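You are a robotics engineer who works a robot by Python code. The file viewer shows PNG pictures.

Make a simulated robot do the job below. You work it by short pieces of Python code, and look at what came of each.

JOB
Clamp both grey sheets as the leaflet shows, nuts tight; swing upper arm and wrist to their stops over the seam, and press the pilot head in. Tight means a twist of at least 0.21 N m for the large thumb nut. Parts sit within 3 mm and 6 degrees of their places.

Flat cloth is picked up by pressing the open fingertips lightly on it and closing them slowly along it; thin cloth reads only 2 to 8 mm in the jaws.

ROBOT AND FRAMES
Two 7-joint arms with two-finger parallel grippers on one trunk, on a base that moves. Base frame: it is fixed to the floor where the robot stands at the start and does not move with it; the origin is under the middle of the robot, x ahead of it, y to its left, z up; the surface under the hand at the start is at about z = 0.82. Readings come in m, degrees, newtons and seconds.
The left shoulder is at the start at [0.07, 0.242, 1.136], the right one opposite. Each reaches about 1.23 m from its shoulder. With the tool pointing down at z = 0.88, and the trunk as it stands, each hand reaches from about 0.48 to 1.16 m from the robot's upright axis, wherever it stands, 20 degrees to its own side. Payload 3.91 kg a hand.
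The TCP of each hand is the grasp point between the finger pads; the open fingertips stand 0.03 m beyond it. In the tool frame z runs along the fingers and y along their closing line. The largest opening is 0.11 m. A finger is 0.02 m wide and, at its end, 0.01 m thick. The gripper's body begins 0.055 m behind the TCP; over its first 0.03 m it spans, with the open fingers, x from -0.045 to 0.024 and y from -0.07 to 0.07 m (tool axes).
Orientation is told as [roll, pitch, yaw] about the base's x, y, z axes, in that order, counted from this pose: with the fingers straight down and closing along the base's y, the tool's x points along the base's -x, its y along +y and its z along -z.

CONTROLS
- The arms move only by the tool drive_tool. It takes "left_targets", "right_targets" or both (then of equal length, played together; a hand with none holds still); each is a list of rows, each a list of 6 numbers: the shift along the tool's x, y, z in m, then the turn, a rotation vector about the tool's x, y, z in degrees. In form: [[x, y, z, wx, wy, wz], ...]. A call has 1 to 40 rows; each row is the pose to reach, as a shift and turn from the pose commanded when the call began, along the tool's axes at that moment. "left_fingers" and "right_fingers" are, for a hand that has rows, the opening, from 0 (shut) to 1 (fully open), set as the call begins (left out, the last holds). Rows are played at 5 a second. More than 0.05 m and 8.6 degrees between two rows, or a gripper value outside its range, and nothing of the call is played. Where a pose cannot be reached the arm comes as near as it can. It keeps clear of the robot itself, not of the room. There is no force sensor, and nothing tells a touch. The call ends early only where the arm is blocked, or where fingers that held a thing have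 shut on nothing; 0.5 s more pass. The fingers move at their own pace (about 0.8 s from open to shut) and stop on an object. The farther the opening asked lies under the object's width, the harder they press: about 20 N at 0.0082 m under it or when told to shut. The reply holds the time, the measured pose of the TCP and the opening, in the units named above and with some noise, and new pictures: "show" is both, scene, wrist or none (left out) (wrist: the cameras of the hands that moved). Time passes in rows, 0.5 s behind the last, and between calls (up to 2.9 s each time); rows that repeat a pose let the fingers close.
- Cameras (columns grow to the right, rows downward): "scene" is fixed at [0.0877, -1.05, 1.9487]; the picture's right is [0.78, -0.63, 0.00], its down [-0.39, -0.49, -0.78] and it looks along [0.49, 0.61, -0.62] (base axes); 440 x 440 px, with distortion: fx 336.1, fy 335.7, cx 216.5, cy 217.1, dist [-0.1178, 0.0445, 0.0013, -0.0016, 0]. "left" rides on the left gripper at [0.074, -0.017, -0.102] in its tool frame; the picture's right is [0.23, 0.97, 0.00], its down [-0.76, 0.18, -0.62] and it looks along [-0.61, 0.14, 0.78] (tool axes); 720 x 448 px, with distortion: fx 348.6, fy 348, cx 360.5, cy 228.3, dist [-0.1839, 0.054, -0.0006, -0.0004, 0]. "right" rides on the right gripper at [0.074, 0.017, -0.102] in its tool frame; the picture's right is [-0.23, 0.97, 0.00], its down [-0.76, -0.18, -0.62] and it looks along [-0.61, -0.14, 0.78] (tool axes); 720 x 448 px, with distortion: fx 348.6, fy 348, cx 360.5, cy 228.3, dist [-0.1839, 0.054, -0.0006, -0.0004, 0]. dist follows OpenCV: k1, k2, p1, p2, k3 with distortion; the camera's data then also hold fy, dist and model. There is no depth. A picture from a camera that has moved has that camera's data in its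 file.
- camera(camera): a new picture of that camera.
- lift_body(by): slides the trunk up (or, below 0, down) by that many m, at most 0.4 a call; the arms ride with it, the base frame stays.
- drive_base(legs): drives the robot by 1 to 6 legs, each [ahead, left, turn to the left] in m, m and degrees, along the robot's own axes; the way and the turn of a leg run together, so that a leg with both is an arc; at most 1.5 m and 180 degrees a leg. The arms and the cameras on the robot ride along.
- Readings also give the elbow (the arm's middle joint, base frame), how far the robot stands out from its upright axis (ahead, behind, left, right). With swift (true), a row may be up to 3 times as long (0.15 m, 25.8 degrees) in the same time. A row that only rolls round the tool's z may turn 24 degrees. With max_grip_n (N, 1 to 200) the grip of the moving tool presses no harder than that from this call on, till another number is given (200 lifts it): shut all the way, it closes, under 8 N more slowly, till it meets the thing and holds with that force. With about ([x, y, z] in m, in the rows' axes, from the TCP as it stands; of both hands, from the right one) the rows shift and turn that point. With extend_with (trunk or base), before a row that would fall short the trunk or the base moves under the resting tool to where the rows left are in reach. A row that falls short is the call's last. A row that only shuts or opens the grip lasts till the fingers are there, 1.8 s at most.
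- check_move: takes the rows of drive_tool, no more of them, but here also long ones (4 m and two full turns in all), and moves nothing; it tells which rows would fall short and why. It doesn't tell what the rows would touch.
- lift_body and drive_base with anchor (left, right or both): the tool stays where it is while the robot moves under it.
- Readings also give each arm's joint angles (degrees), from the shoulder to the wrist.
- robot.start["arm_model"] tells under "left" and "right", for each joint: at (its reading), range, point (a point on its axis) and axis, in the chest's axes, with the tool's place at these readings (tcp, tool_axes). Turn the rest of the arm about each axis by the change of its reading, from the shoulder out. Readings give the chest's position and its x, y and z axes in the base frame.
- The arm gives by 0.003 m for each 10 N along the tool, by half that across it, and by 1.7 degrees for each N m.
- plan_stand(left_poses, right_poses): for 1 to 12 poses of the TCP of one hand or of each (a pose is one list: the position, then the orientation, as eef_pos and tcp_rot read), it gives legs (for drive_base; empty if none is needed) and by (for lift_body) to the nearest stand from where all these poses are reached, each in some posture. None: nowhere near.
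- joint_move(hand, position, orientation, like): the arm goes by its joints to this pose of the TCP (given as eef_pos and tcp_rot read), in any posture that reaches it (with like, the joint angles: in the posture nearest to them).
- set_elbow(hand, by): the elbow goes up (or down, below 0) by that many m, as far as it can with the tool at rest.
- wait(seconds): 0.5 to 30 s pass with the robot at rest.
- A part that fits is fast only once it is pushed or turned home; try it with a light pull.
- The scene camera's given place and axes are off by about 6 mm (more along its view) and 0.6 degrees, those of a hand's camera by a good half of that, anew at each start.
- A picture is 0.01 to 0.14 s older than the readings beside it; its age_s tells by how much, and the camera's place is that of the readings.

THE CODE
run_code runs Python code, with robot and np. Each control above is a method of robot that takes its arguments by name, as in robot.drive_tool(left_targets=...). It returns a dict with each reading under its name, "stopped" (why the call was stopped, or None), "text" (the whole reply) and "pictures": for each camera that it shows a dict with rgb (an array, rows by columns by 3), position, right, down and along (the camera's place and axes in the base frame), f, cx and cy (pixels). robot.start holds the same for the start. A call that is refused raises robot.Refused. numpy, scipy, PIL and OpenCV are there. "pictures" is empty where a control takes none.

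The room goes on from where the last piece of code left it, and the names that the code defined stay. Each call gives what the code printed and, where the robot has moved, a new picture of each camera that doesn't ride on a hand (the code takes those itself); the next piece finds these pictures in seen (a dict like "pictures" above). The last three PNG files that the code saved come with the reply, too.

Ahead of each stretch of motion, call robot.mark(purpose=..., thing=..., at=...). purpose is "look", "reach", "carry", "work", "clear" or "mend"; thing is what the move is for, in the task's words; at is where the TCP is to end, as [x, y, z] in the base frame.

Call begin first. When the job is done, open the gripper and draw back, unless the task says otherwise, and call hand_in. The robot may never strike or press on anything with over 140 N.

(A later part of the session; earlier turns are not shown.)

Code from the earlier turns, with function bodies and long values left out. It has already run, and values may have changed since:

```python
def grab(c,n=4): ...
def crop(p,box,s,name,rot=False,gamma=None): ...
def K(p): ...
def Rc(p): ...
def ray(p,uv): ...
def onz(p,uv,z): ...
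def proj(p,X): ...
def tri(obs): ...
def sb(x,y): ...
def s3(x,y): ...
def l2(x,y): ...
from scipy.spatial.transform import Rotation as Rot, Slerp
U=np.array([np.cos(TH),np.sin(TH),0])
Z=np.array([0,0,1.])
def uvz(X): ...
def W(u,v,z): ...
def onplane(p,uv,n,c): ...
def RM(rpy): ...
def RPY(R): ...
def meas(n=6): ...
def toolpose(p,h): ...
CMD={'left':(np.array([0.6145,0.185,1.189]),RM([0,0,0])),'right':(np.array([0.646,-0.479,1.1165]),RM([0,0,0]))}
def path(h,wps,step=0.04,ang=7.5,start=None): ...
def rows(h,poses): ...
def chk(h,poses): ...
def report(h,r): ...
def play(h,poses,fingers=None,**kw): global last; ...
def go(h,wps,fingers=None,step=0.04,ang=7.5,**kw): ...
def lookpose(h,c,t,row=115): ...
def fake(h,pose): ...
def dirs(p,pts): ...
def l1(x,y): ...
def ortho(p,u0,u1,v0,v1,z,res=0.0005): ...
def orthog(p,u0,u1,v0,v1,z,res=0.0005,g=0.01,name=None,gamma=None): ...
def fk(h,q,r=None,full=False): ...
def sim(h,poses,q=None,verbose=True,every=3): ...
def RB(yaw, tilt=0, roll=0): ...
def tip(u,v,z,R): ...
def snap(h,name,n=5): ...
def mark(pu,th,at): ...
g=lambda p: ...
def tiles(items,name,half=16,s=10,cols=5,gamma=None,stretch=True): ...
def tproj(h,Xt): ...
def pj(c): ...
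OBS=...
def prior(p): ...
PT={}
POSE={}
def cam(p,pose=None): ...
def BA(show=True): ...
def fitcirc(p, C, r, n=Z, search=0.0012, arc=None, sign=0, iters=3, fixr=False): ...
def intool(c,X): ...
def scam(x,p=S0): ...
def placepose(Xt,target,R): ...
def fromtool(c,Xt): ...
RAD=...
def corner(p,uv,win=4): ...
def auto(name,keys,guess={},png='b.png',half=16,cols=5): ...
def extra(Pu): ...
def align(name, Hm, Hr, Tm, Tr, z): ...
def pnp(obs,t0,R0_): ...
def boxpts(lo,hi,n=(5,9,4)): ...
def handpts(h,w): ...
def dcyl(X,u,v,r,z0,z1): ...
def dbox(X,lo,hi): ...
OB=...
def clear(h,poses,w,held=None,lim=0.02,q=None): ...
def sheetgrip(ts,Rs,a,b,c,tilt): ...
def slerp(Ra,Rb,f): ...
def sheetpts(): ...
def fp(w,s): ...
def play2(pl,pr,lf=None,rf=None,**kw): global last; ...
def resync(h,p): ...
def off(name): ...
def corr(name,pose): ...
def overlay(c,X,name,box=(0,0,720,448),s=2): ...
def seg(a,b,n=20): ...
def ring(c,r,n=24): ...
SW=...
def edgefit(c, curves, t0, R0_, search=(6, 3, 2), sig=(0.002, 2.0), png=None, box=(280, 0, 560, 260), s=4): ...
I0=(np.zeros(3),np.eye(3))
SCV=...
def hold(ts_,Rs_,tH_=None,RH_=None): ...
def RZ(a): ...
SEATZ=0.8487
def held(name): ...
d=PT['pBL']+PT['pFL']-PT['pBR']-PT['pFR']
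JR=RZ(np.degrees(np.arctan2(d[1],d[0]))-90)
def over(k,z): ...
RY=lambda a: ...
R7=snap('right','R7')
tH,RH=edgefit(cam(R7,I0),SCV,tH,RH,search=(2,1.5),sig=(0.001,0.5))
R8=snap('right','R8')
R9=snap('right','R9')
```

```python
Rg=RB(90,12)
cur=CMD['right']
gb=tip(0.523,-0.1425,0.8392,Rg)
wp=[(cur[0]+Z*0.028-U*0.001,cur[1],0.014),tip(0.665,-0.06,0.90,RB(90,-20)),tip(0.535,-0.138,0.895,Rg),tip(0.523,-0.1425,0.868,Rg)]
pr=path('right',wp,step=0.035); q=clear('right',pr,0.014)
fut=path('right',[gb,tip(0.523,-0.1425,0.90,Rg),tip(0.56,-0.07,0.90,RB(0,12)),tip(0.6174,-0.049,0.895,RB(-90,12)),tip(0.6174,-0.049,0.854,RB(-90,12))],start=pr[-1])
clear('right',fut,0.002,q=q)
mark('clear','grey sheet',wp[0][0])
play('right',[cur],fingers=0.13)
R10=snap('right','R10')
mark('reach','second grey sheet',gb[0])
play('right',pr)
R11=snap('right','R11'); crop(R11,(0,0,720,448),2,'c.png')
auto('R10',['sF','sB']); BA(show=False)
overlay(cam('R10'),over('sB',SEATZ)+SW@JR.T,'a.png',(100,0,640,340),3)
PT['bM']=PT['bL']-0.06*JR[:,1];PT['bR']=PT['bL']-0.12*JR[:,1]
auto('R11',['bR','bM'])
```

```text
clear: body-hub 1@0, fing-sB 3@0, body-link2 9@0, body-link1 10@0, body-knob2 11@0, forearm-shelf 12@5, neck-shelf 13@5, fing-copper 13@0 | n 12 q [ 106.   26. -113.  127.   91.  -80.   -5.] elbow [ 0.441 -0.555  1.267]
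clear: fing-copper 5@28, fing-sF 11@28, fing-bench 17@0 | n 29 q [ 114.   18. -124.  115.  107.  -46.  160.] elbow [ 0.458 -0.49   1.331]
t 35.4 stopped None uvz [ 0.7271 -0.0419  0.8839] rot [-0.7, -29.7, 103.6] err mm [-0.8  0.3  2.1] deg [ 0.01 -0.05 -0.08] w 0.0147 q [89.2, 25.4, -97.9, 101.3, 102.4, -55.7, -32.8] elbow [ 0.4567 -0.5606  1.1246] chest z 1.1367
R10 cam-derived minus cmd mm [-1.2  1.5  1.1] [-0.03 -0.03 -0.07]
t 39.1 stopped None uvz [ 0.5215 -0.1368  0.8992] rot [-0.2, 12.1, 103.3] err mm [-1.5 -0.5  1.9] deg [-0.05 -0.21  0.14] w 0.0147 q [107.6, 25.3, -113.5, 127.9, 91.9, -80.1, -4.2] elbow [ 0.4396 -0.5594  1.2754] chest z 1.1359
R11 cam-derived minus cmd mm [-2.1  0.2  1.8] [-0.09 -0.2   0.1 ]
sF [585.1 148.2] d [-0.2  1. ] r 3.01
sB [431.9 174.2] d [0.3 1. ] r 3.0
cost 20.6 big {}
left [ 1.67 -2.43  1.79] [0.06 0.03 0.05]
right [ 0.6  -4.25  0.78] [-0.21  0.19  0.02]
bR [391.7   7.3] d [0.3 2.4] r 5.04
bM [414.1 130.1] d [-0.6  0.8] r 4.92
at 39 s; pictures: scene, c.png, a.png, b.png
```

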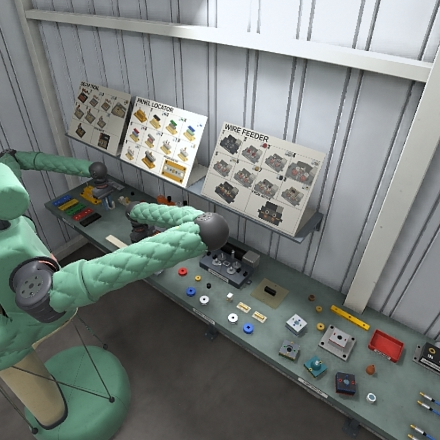

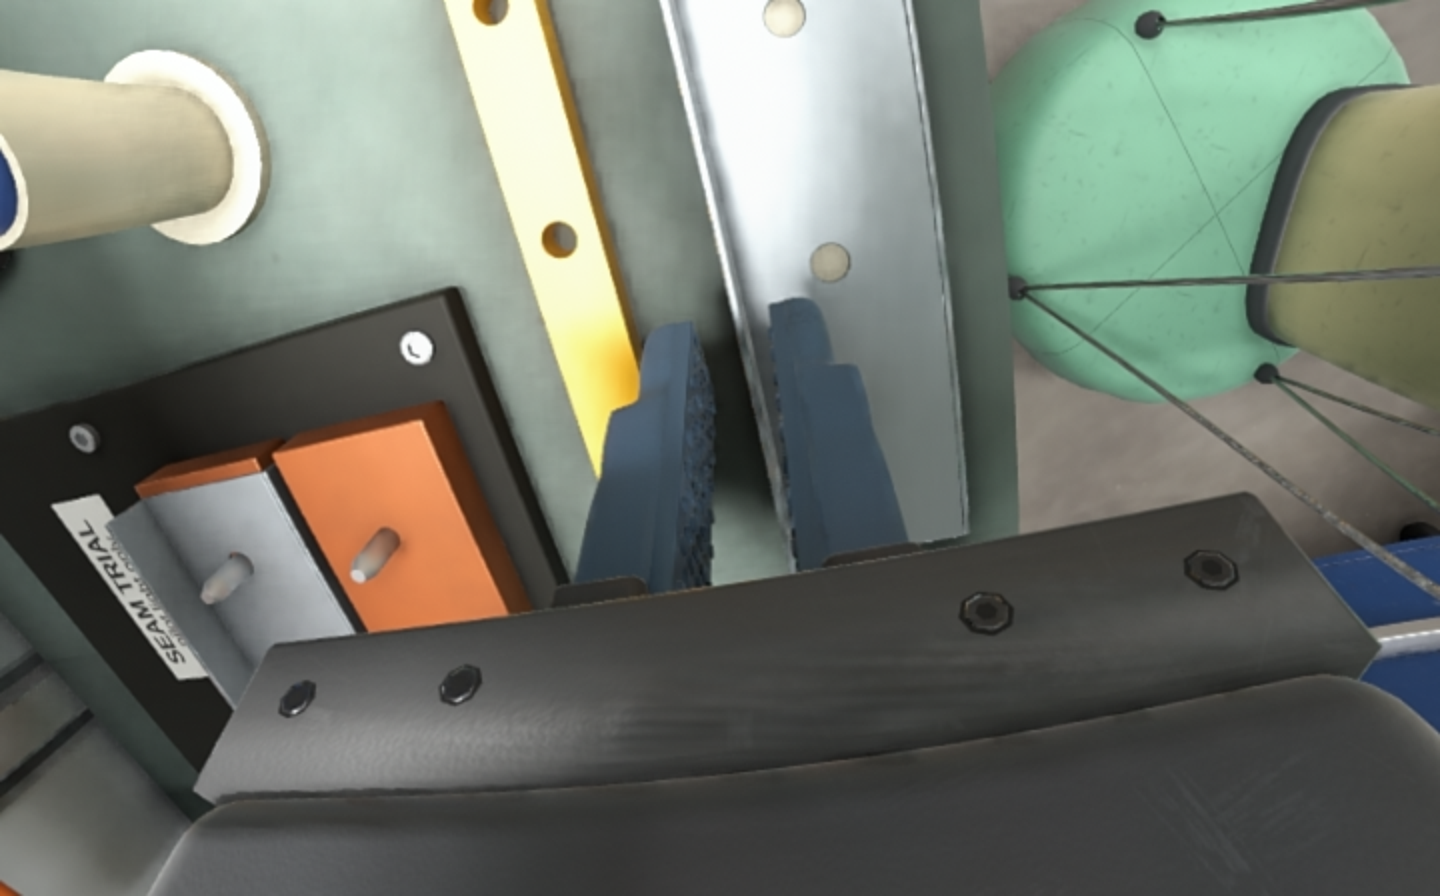

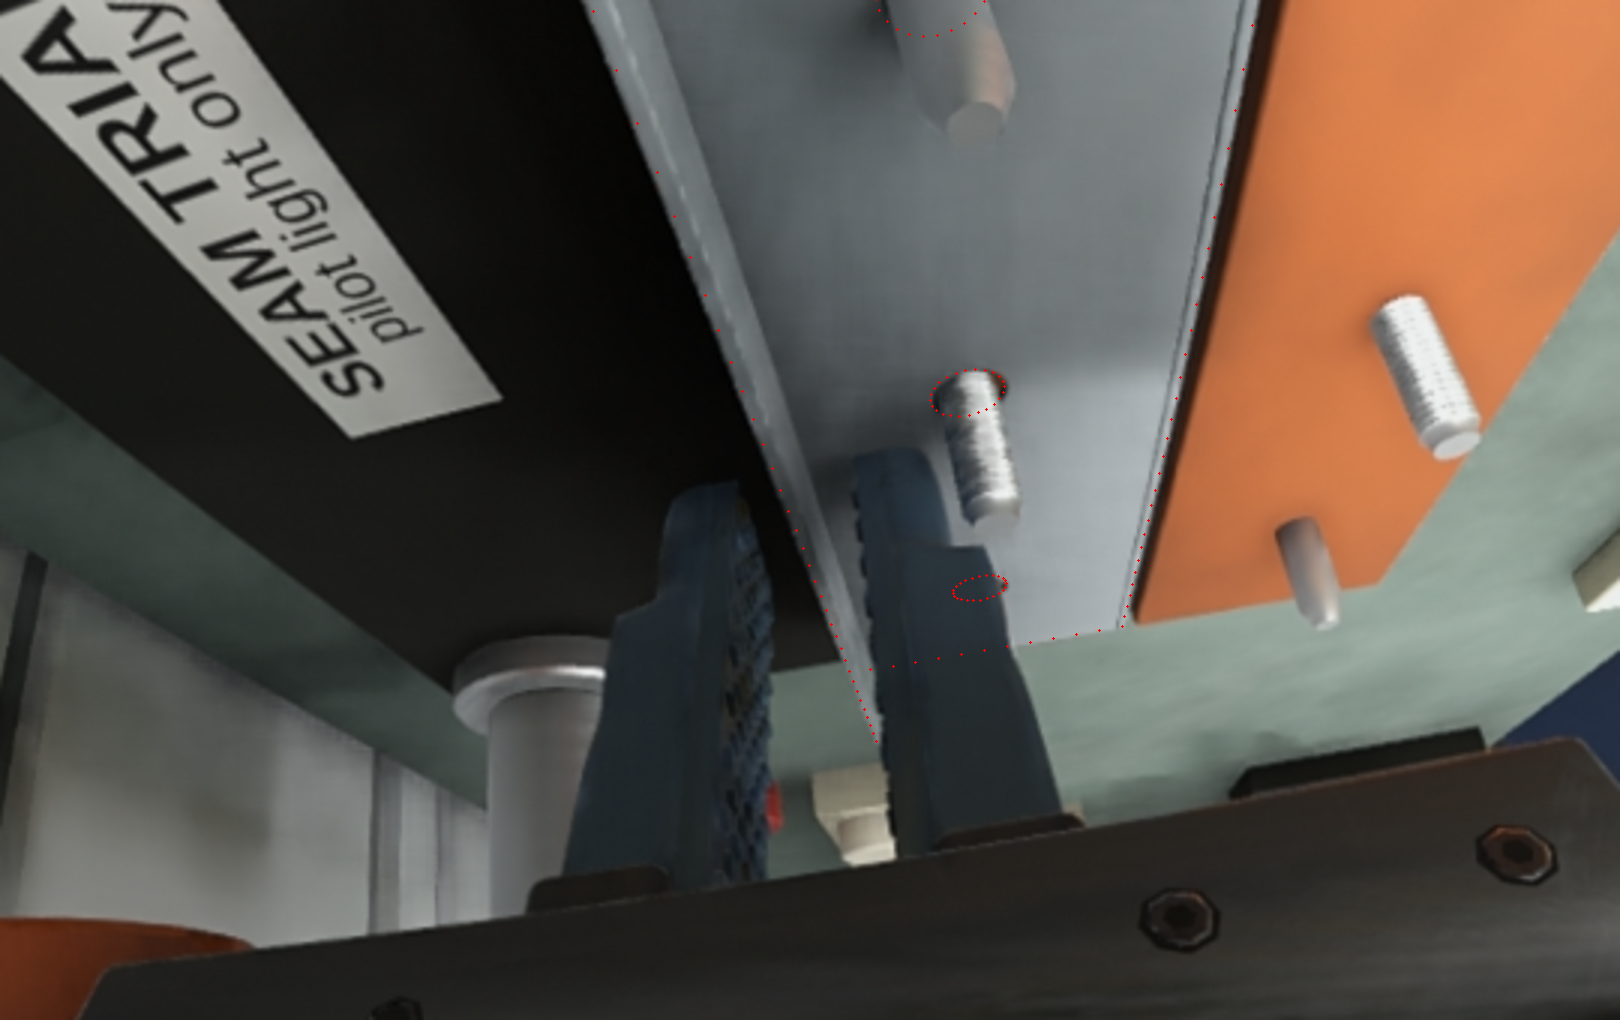

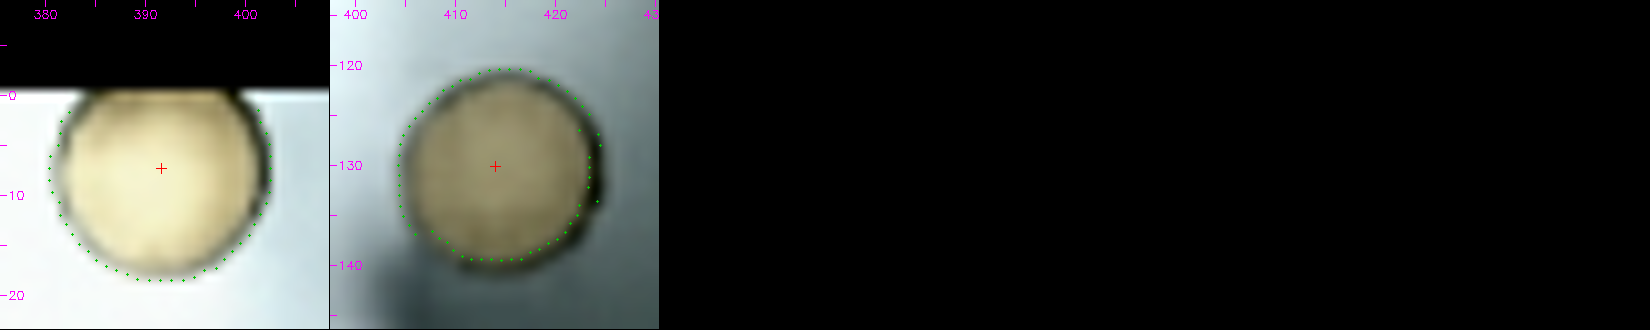

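```python
OBS['R11']['bM']=(414.7,130.6)
r11=cam('R11')
for k,a in {'yR':(491,7),'yM':(559,240)}.items(): PT[k]=onz(r11,l2(*a),0.83)
PT['yL']=2*PT['yM']-PT['yR']; RAD.update(yL=.005,yM=.005,yR=.005)
auto('R11',['FR','BR','pFR','yR','yM'],png='a.png')
auto('R2',['yR','yM','yL'],{'yR':l2(123,66),'yM':l2(383,36),'yL':l2(602,16)},png='c.png')
BA(show=['bM','bR','bL','yM','yL','yR','sF'])
d=PT['bL']-PT['bR']; RsB=RZ(np.degrees(np.arctan2(d[1],d[0]))-90); tsB=PT['bM'].copy()
gb=sheetgrip(tsB,RsB,.0253,.006,.0045,12)
go('right',[corr('R11',gb)],step=0.011)
R12=snap('right','R12'); auto('R12',['FR','bR','bM']); BA(show=False)
t,R=POSE['R12']; e=RsB.T@(t+0.03*R[:,2]-PT['bM']); print('tip in sheet',e)
if abs(e[0]-.0253)<0.002 and 0.0025<e[2]<0.0075:
    play('right',[CMD['right']],fingers=0)
    R13=snap('right','R13')
    SCV2=[(ring((0,b,0),.0049,20),0) for b in (-.06,0)]+[(seg((-.0297,-.06,0),(-.0297,.06,0),30),0),(seg((.0263,-.06,.016),(.0263,-.015,.016),15),0)]
    tH,RH=edgefit(cam(R13,I0),SCV2,R.T@(PT['bM']-t),R.T@RsB,sig=(0.001,0.5),png='c.png')
```

```text
FR [207.7 173.5] d [ 2.7 -0.7] r 4.84
BR [ 38.9 219.9] d [ 1.4 -0.4] r 3.6
pFR [176.6 288.2] d [ 0.7 -0.4] r 1.81
yR [244.7   2.6] d [-0.5 -0.7] r 4.49
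yM [279.3 119.6] d [ 0.  -0.2] r 4.83
yR [61.5 33.1] d [0.4 4. ] r 4.6
yM [191.1  18.2] d [0.2 3.1] r 4.84
yL [300.8   7.7] d [0.8 2.3] r 4.6
cost 26.6 big {}
left [ 1.8  -2.28  1.73] [ 0.04 -0.03  0.05]
right [ 0.51 -4.26  0.53] [-0.13  0.17  0.02]
finger [0.0963 0.2401]
L0 [-0.1  0.4 -0. ] [ 0.05  0.06 -0.01] true-cmd [-0.3  0.7 -0. ]
L2 [-0.7  0.3 -0.1] [0.03 0.1  0.02] true-cmd [-3.1 -0.3  0.8]
L3 [-0.5  0.1 -0.2] [-0.    0.   -0.05] true-cmd [ 0.2  1.3 -0.4]
L4 [-0.6  0.1  0. ] [-0.02  0.01 -0.08] true-cmd [-1.5  3.2  0.8]
L6 [-0.3  0.9 -0.2] [ 0.1  -0.08  0.01] true-cmd [-1.4  3.9  0.1]
L8 [-0.5 -0.2  0.3] [-0.02  0.01 -0.03] true-cmd [-2.6  0.8  1.1]
L9 [ 0.  -0.2  1.1] [0.   0.04 0.08] true-cmd [ 0.  -0.2  1.1]
R2 [-0.5  0.2 -0.6] [ 0.03 -0.05 -0.15] true-cmd [ 1.1 -0.3 -1.8]
R3 [ 0.2 -0.6 -0.1] [0.   0.   0.05] true-cmd [0.7 0.1 2.3]
R4 [ 0.1 -0.4  0.2] [-0.04 -0.03 -0.01] true-cmd [ 0.1 -1.5  2.4]
R5 [ 0.2 -0.6  0.5] [-0.03 -0.01 -0.01] true-cmd [-0.2 -0.1  2.2]
R6 [ 0.2  0.2 -0.6] [-0.07 -0.05  0.07] true-cmd [-0.1  0.8  0.6]
R7 [ 0.7 -0.2 -0.2] [ 0.06 -0.01 -0.09] true-cmd [-0.5  0.3  0.6]
R8 [0.7 0.4 0.1] [0.07 0.05 0.08] true-cmd [-0.8  0.5  1.4]
R9 [ 0.4 -0.1 -0.2] [-0. -0. -0.] true-cmd [-1.1  1.   1.4]
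R10 [-0.  -0.3 -0.3] [-0.    0.01  0.  ] true-cmd [-0.8  0.5  1. ]
R11 [ 0.7 -0.1  0.4] [-0.12 -0.    0.08] true-cmd [-0.7 -0.3  1.9]
bL [ 0.4975 -0.0907  0.8345] [0.6 0.5 0.7]
bM [ 0.498  -0.1507  0.8345] [0.5 0.5 0.8]
bR [ 0.4983 -0.2106  0.8345] [0.6 0.5 0.7]
sF [ 0.6427 -0.0404  0.8692] [0.3 0.3 0.4]
yL [ 0.5662 -0.1107  0.8304] [0.5 0.5 0.8]
yM [ 0.5663 -0.1708  0.8304] [0.5 0.5 0.8]
yR [ 0.5665 -0.2307  0.8304] [0.6 0.4 0.8]
t 40.2 stopped None uvz [ 0.5235 -0.1392  0.8662] rot [0.5, 11.8, 103.4] err mm [-0.4 -1.2 -0.3] deg [-0.1   0.35 -0.12] w 0.0147 q [105.0, 24.9, -115.0, 127.1, 89.0, -78.9, -3.8] elbow [ 0.4424 -0.5544  1.2513] chest z 1.1359
R12 cam-derived minus cmd mm [-1.2  1.   0.7] [-0.02  0.17 -0.14]
FR [181.4 197.4] d [ 1. -0.] r 4.86
bR [397.7  -1.4] d [0.6 0.7] r 5.06
bM [424.8 148.4] d [0.5 0.5] r 5.11
cost 26.9 big {}
left [ 1.81 -2.29  1.72] [ 0.04 -0.03  0.06]
right [ 0.53 -4.21  0.5 ] [-0.13  0.16  0.02]
tip in sheet [0.0254 0.006  0.0029]
t 40.7 stopped None uvz [ 0.524  -0.1391  0.8662] rot [0.5, 11.8, 103.4] err mm [ 0.1 -1.1 -0.3] deg [-0.1   0.35 -0.12] w 0.0015 q [105.0, 24.9, -115.0, 127.0, 89.1, -79.0, -3.9] elbow [ 0.4424 -0.5544  1.2513] chest z 1.1359
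R13 cam-derived minus cmd mm [-0.7  1.   0.7] [-0.07  0.23 -0.19]
edgefit n 73 rms 0.48 shift [-0.3 -0.3  0.5] [ 0.68 -0.23  0.47]
at 41 s; pictures: scene, a.png, b.png, c.png
```

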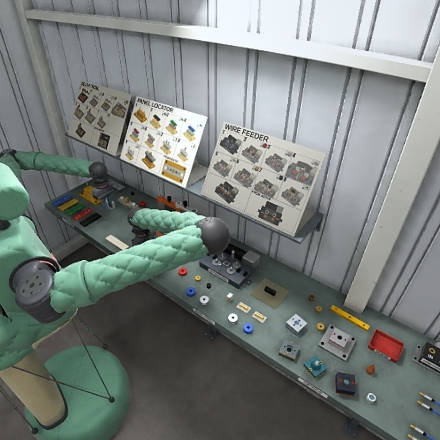

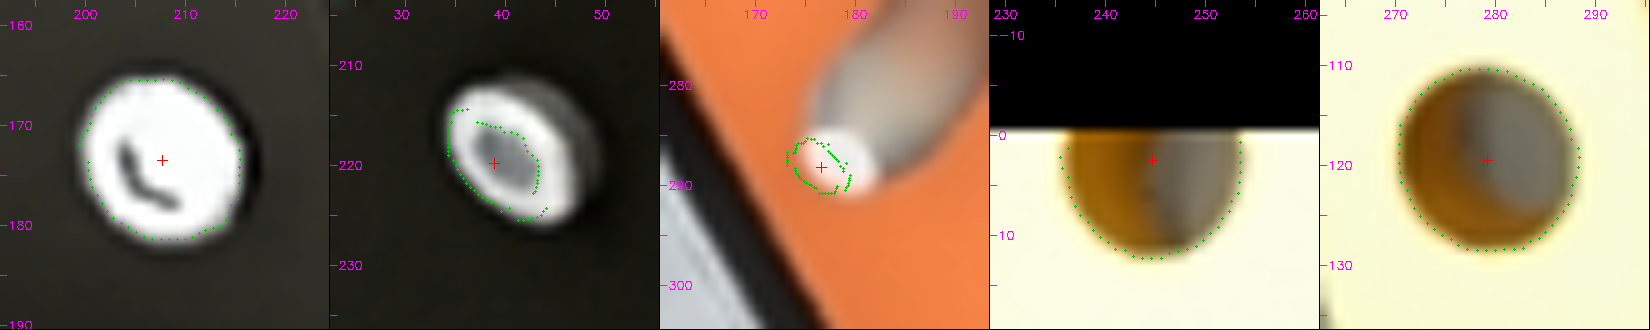

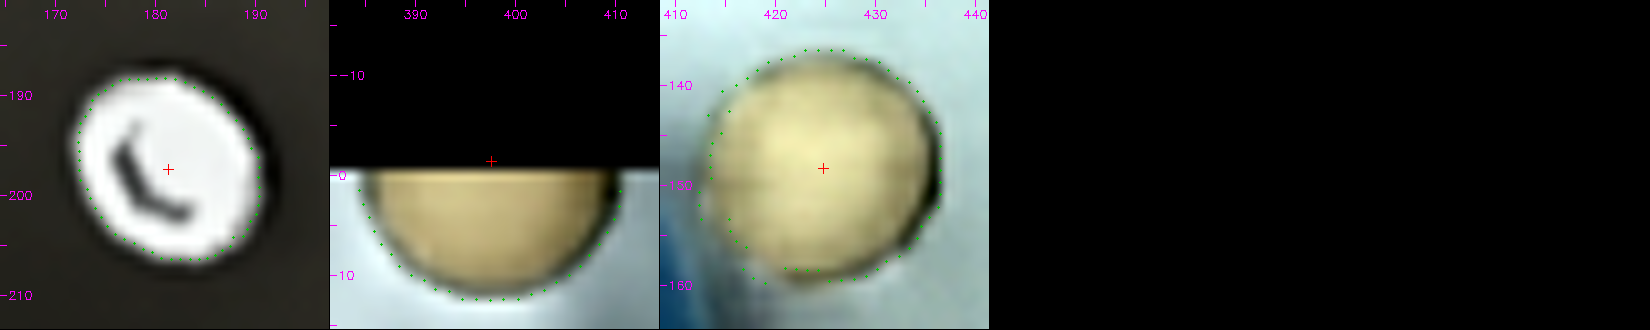

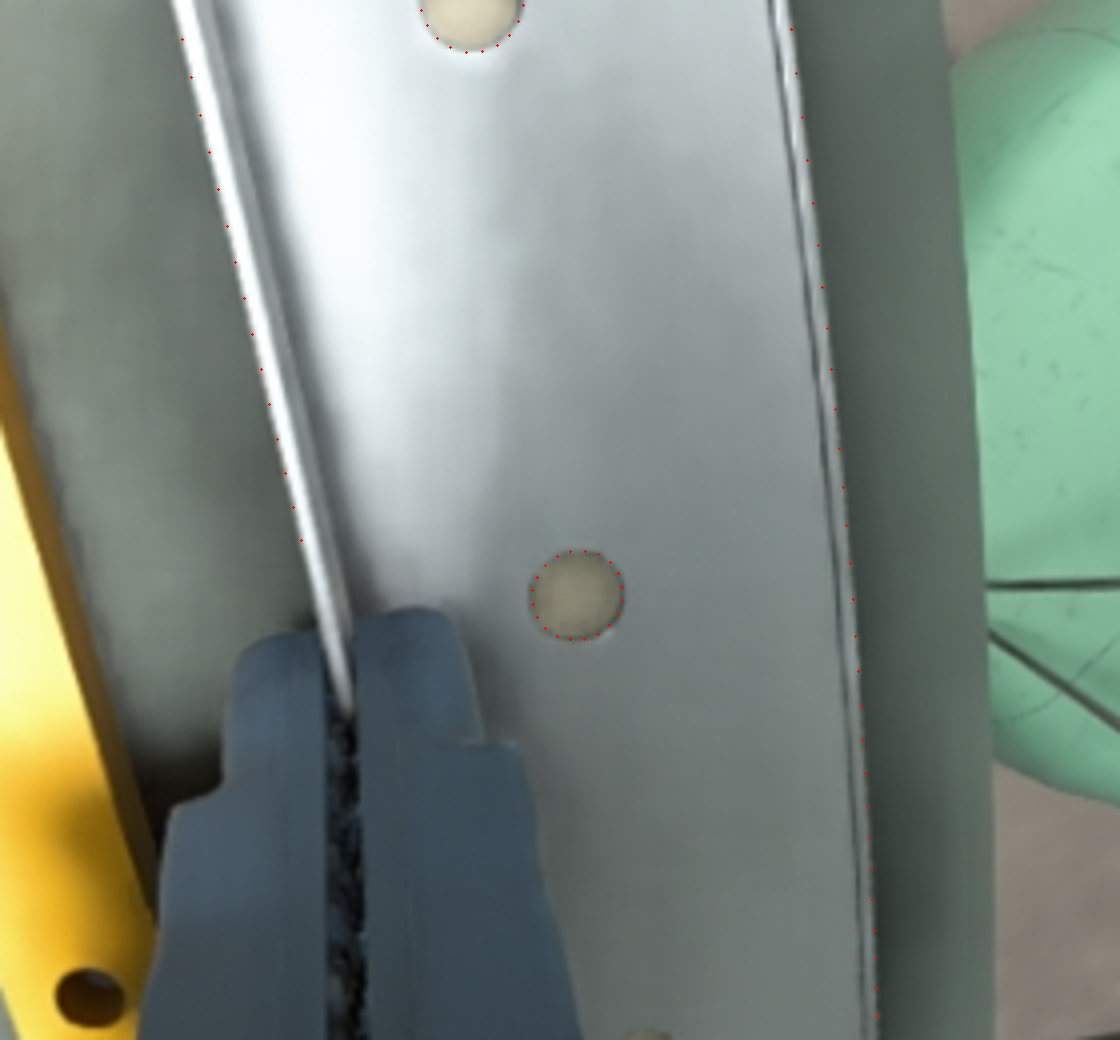

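```python
OBS['R11']['BR']=(40.3,219.0);OBS['R11']['pFR']=(178.5,287.8); BA(show=False)
OB['flB']=(dbox,((.726,-.131,.84),(.73,.05,.865)))
cur=CMD['right']
wp=[(cur[0]+Z*0.03,cur[1],0.015),hold(W(0.505,-0.135,0.895),RZ(-22)@JR),hold(W(0.55,-0.08,0.90),RZ(-105)@JR),hold(over('sF',0.893)-U*0.012,RZ(-180)@JR)]
pr=path('right',wp,step=0.03,ang=8); q=clear('right',pr[1:],0.002,held=tH+sheetpts()@RH.T); r=chk('right',pr)
if 'every row' in r['text']:
    mark('carry','second grey sheet',hold(over('sF',SEATZ),RZ(180)@JR)[0])
    play('right',pr)
    R14=snap('right','R14'); crop(R14,(0,0,720,448),2,'a.png')
    tH,RH=edgefit(cam(R14,I0),SCV2,tH,RH,sig=(0.001,0.5),png='c.png')
    print('tip in sheet',RH.T@(np.array([0,0,.03])-tH),'y axis in sheet',RH.T[:,1])
    auto('R14',['sB','pBL','FL']); 
```

```text
cost 23.3 big {}
left [ 1.8  -2.29  1.74] [ 0.04 -0.03  0.08]
right [ 0.72 -3.93  0.54] [-0.22  0.07  0.01]
clear: held-sF 13@23, held-pFL 15@23, held-pFR 18@24 | n 25 q [ 116.   20. -122.  117.  108.  -48.  161.] elbow [ 0.442 -0.501  1.353]
every row is in reach
t 46.4 stopped None uvz [ 0.603  -0.0523  0.9262] rot [0.9, 12.2, -76.0] err mm [-2.1  0.4  0.7] deg [0.13 0.22 0.35] w 0.0016 q [117.9, 19.1, -122.3, 118.0, 108.5, -47.2, 161.3] elbow [ 0.4373 -0.5038  1.3652] chest z 1.1368
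R14 cam-derived minus cmd mm [-1.5 -0.2  0.6] [-0.01  0.24  0.31]
edgefit n 72 rms 0.53 shift [ 0.  -0.3  0.5] [1.01 1.31 0.16]
tip in sheet [0.0249 0.006  0.0034] y axis in sheet [-0.9993 -0.0001  0.0364]
sB [560.  112.2] d [-0.4 -0.2] r 3.02
Traceback (most recent call last):
  File "code42", line 13, in <module>
    auto('R14',['sB','pBL','FL']);
    ~~~~^^^^^^^^^^^^^^^^^^^^^^^^^
  File "code21", line 12, in auto
    C,r_,e=fitcirc(c,onz(c,uv,PT[k][2]),RAD[k],search=min(0.0014,RAD[k]*0.3)); uv=proj(c,C)[0]; its.append((c,uv,e)); print(k,np.round(uv,1),'d',np.round(uv-pr,1),'r',round(r_*1000,2))
           ~~~~~~~^^^^^^^^^^^^^^^^^^^^^^^^^^^^^^^^^^^^^^^^^^^^^^^^^^^^^^^^^^^
  File "code16", line 19, in fitcirc
    s=least_squares(lambda x:Wt*(np.linalg.norm(E-x[:2],axis=1)-(r if fixr else x[2]))/1e-4,[0,0,r],loss='cauchy',x_scale=1e-3)
  File "code16", line 19, in <lambda>
    s=least_squares(lambda x:Wt*(np.linalg.norm(E-x[:2],axis=1)-(r if fixr else x[2]))/1e-4,[0,0,r],loss='cauchy',x_scale=1e-3)
                                                ~^~~~~~
ValueError: operands could not be broadcast together with shapes (0,) (2,)
at 46 s; pictures: scene, a.png, c.png
```

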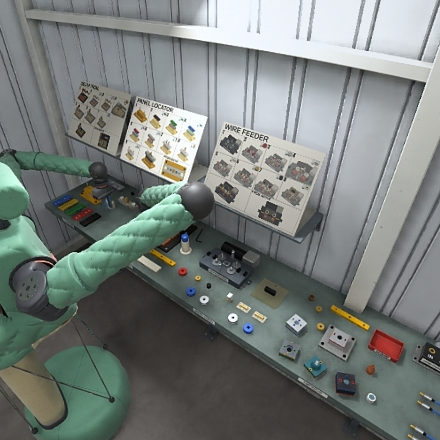

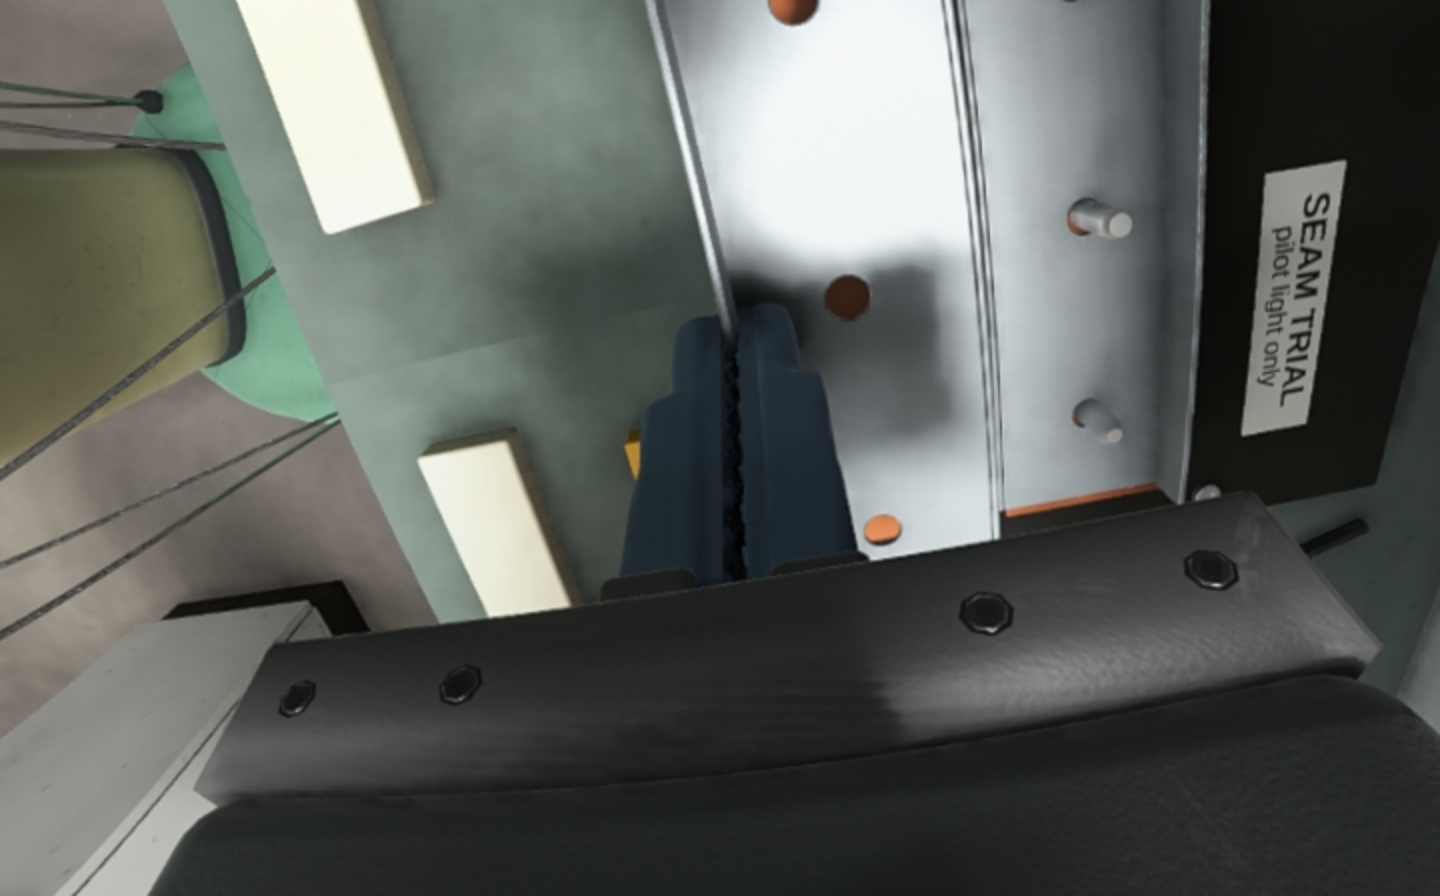

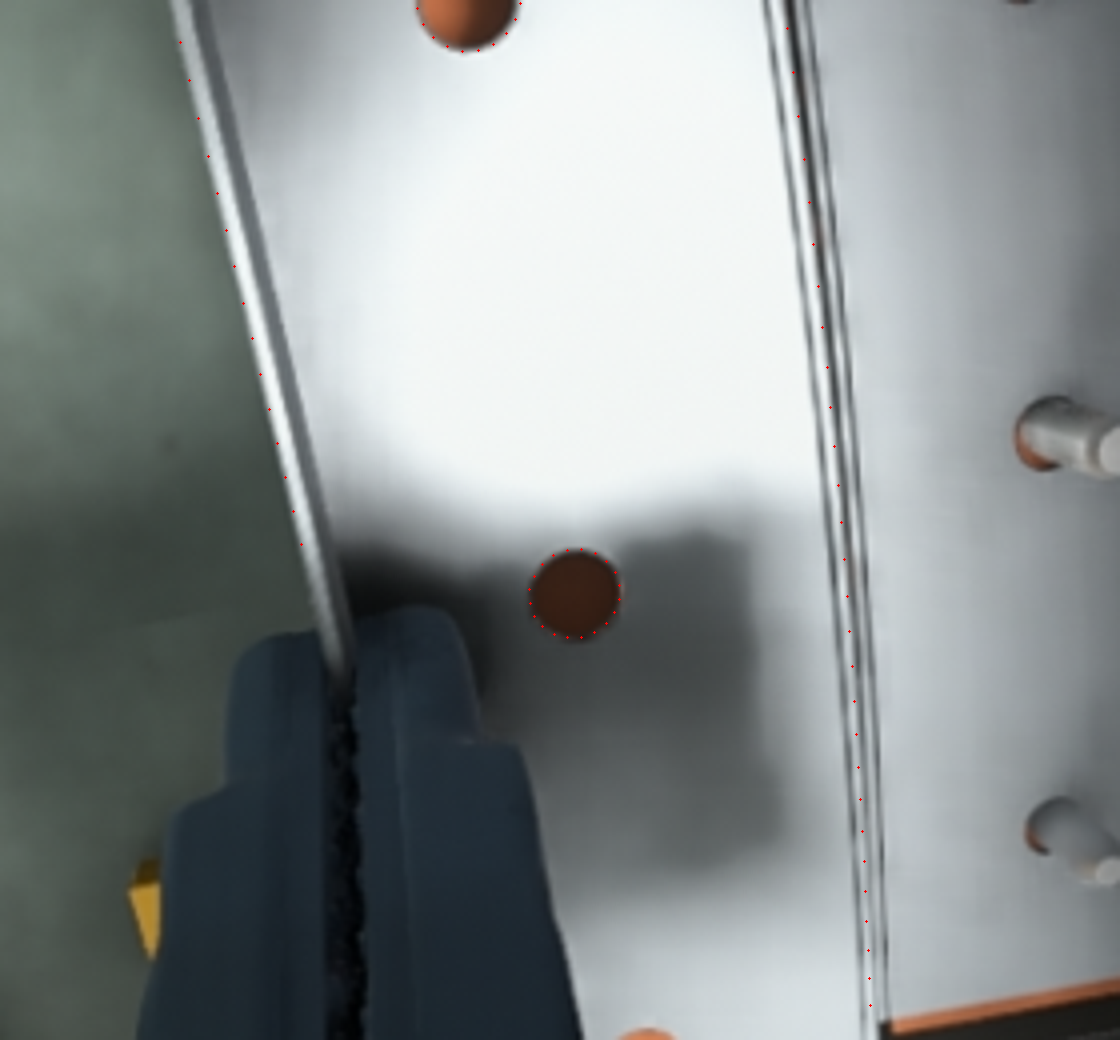

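```python
auto('R14',['sB','pBR']); BA(show=False)
t,R=POSE['R12']; tH0,RH0=R.T@(PT['bM']-t),R.T@RsB@RY(-0.6)
H3=[(ring((0,b,0),.0049,36),0) for b in (-.06,0,.06)]
tH,RH=edgefit(cam(R14,I0),H3,tH0,RH0,search=(3,1.5),sig=(0.0004,0.15),png='c.png',box=(280,0,560,290))
held('R14')
go('right',[corr('R14',hold(over('sF',0.884),RZ(180)@JR)),corr('R14',hold(over('sF',0.8735),RZ(180)@JR))],step=0.008)
R15=snap('right','R15'); auto('R15',['sB','pBR']); BA(show=False); held('R15')
overlay(cam('R15'),np.vstack([ring(PT[k],RAD[k],12) for k in ['sF','sB','pFL','pBL','pBR','pFR']]),'a.png',(280,0,640,300),4)
```

```text
sB [560.  112.2] d [-0.4 -0.2] r 3.02
pBR [557.  217.4] d [-0.5  0.1] r 2.17
cost 23.4 big {}
left [ 1.79 -2.28  1.74] [ 0.05 -0.03  0.08]
right [ 0.73 -3.93  0.56] [-0.23  0.08  0.01]
edgefit n 88 rms 0.33 shift [ 0.1 -0.6  0.1] [-0.02 -0.26  0.16]
held [ 0.629  -0.04    0.8939] ZYX [-179.54   -0.02   -0.06] | sB [ 0.7026 -0.0403  0.8691] sF [ 0.6426 -0.0403  0.8691]
t 47.8 stopped None uvz [ 0.6184 -0.0522  0.9062] rot [1.0, 11.8, -76.4] err mm [-0.1  0.6  1.1] deg [-0.18  0.07  0.39] w 0.0016 q [116.2, 18.0, -123.1, 115.9, 107.2, -46.8, 161.4] elbow [ 0.4475 -0.4952  1.3535] chest z 1.1368
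R15 cam-derived minus cmd mm [-1.2  0.3  1.1] [-0.27  0.13  0.33]
sB [549.5 122.1] d [-1.9 -0.4] r 3.02
pBR [547.5 236.9] d [-1.7  0.2] r 2.16
cost 24.1 big {}
left [ 1.77 -2.27  1.73] [ 0.05 -0.03  0.09]
right [ 0.71 -3.91  0.55] [-0.22  0.08  0.01]
held [ 0.6441 -0.0404  0.8738] ZYX [-179.98    0.06    0.23] | sB [ 0.7025 -0.0403  0.8691] sF [ 0.6425 -0.0403  0.8691]
at 48 s; pictures: scene, c.png, b.png, a.png
```

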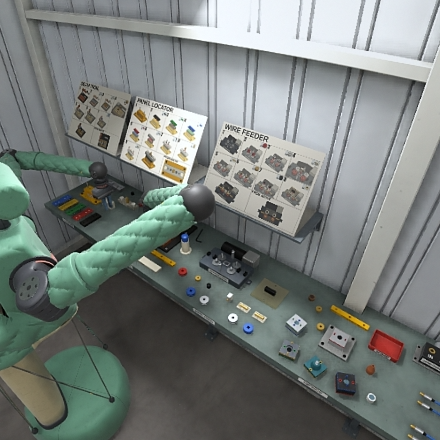

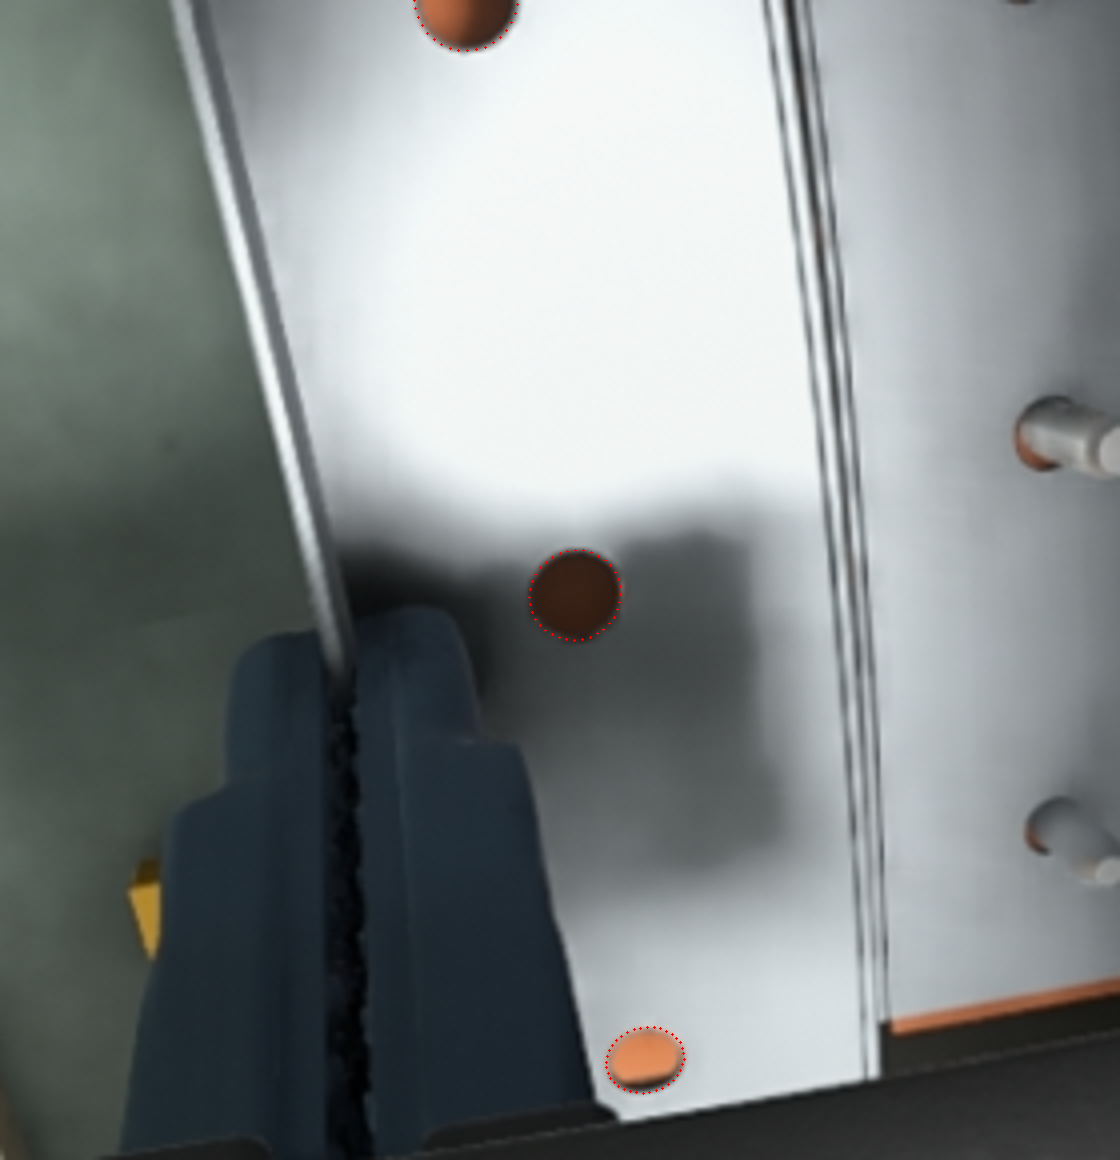

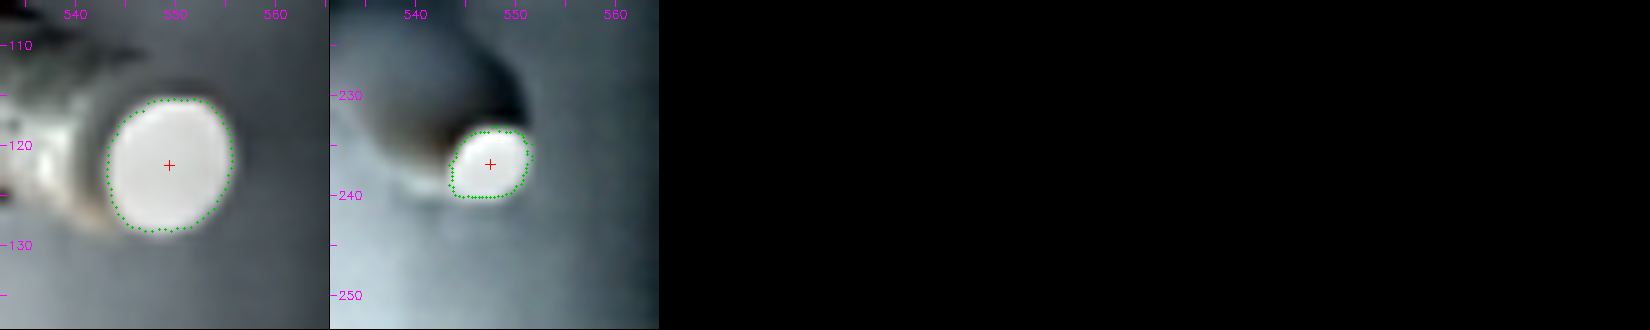

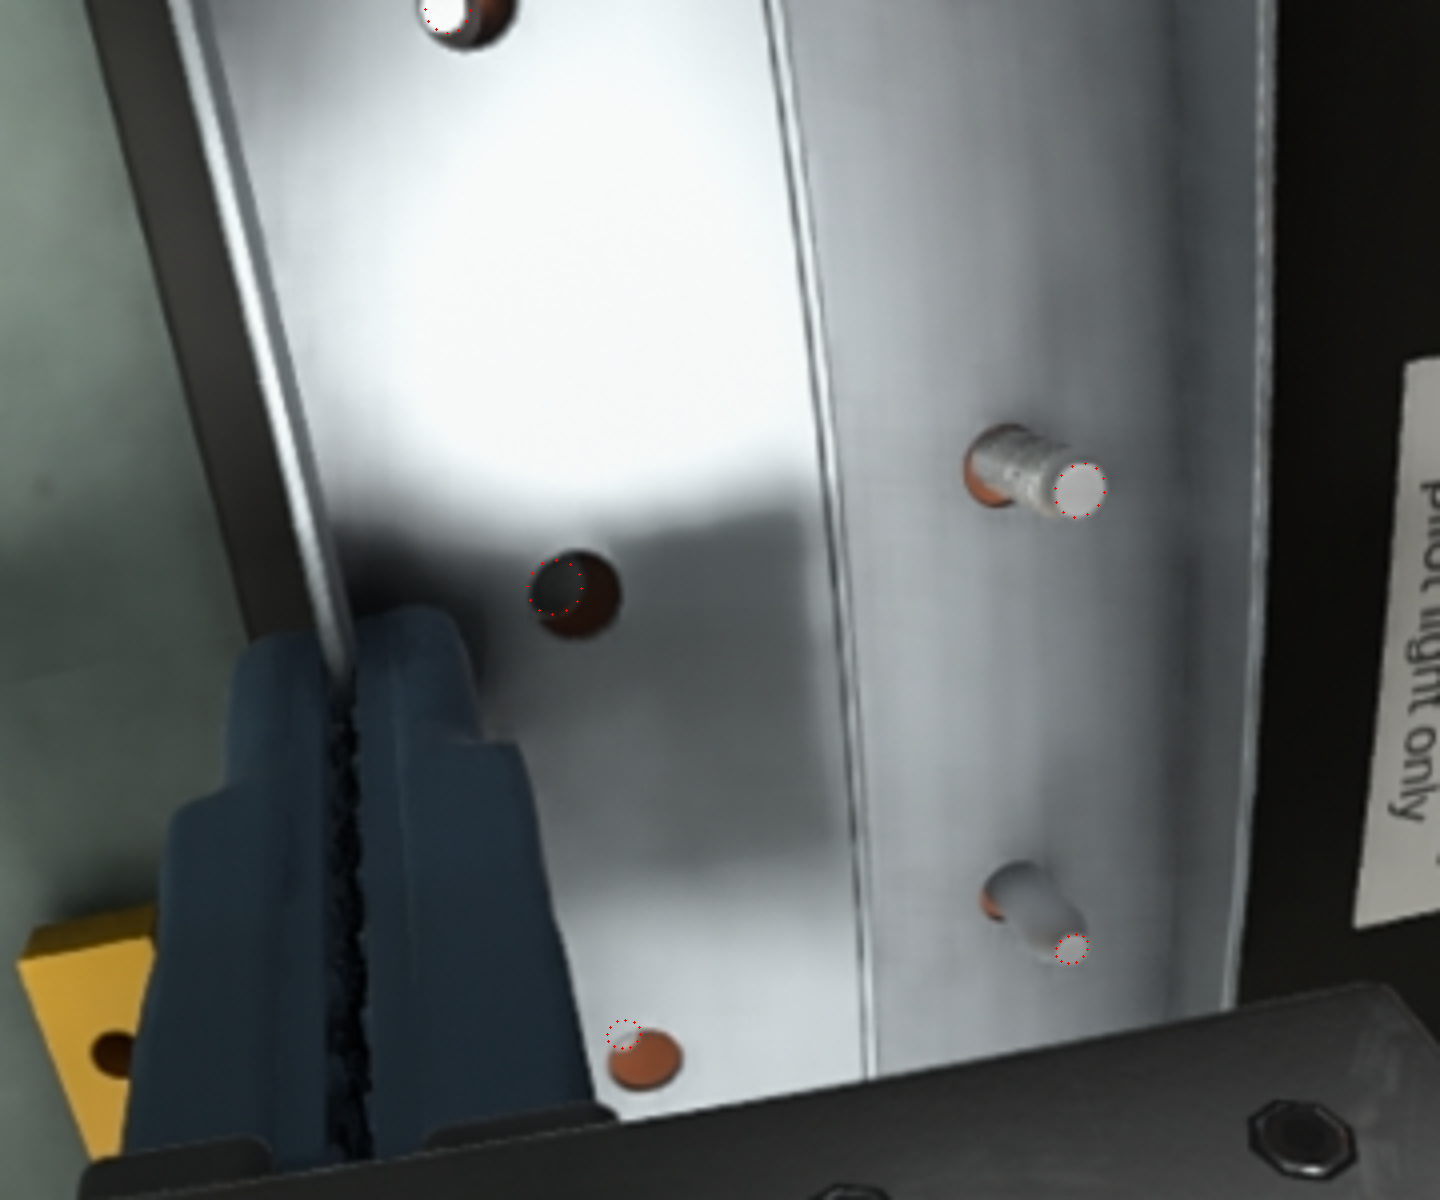

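```python
go('right',[corr('R15',hold(over('sF',0.872)-U*0.0002,RZ(180)@JR)),corr('R15',hold(over('sF',0.862)-U*0.0002,RZ(180)@JR))],step=0.004)
R16=snap('right','R16'); auto('R16',['sB','pBR','sF']); BA(show=False); held('R16')
overlay(cam('R16'),np.vstack([ring(PT[k],RAD[k],12) for k in ['sF','sB','pFL','pBL','pBR','pFR']]),'a.png',(280,0,640,300),4)
```

```text
t 48.9 stopped None uvz [ 0.6168 -0.0536  0.894 ] rot [1.1, 11.9, -76.3] err mm [-0.  -0.7  0.7] deg [-0.27 -0.12  0.48] w 0.0016 q [115.5, 17.9, -123.7, 116.1, 106.0, -46.0, 161.9] elbow [ 0.4483 -0.4964  1.3436] chest z 1.1368
R16 cam-derived minus cmd mm [ 0.5 -0.4  0.5] [-0.39 -0.11  0.4 ]
sB [565.8 125.5] d [-0.9 -0.2] r 3.0
pBR [560.5 246.5] d [-1.  -0.5] r 2.17
sF [425.9 151.3] d [-0.3 -0.1] r 3.08
cost 24.6 big {}
left [ 1.76 -2.27  1.72] [ 0.06 -0.03  0.09]
right [ 0.76 -3.96  0.53] [-0.23  0.09  0.01]
held [ 0.6424 -0.0408  0.8622] ZYX [-179.92    0.17    0.15] | sB [ 0.7025 -0.0403  0.869 ] sF [ 0.6425 -0.0403  0.8691]
at 49 s; pictures: scene, b.png, a.png
```

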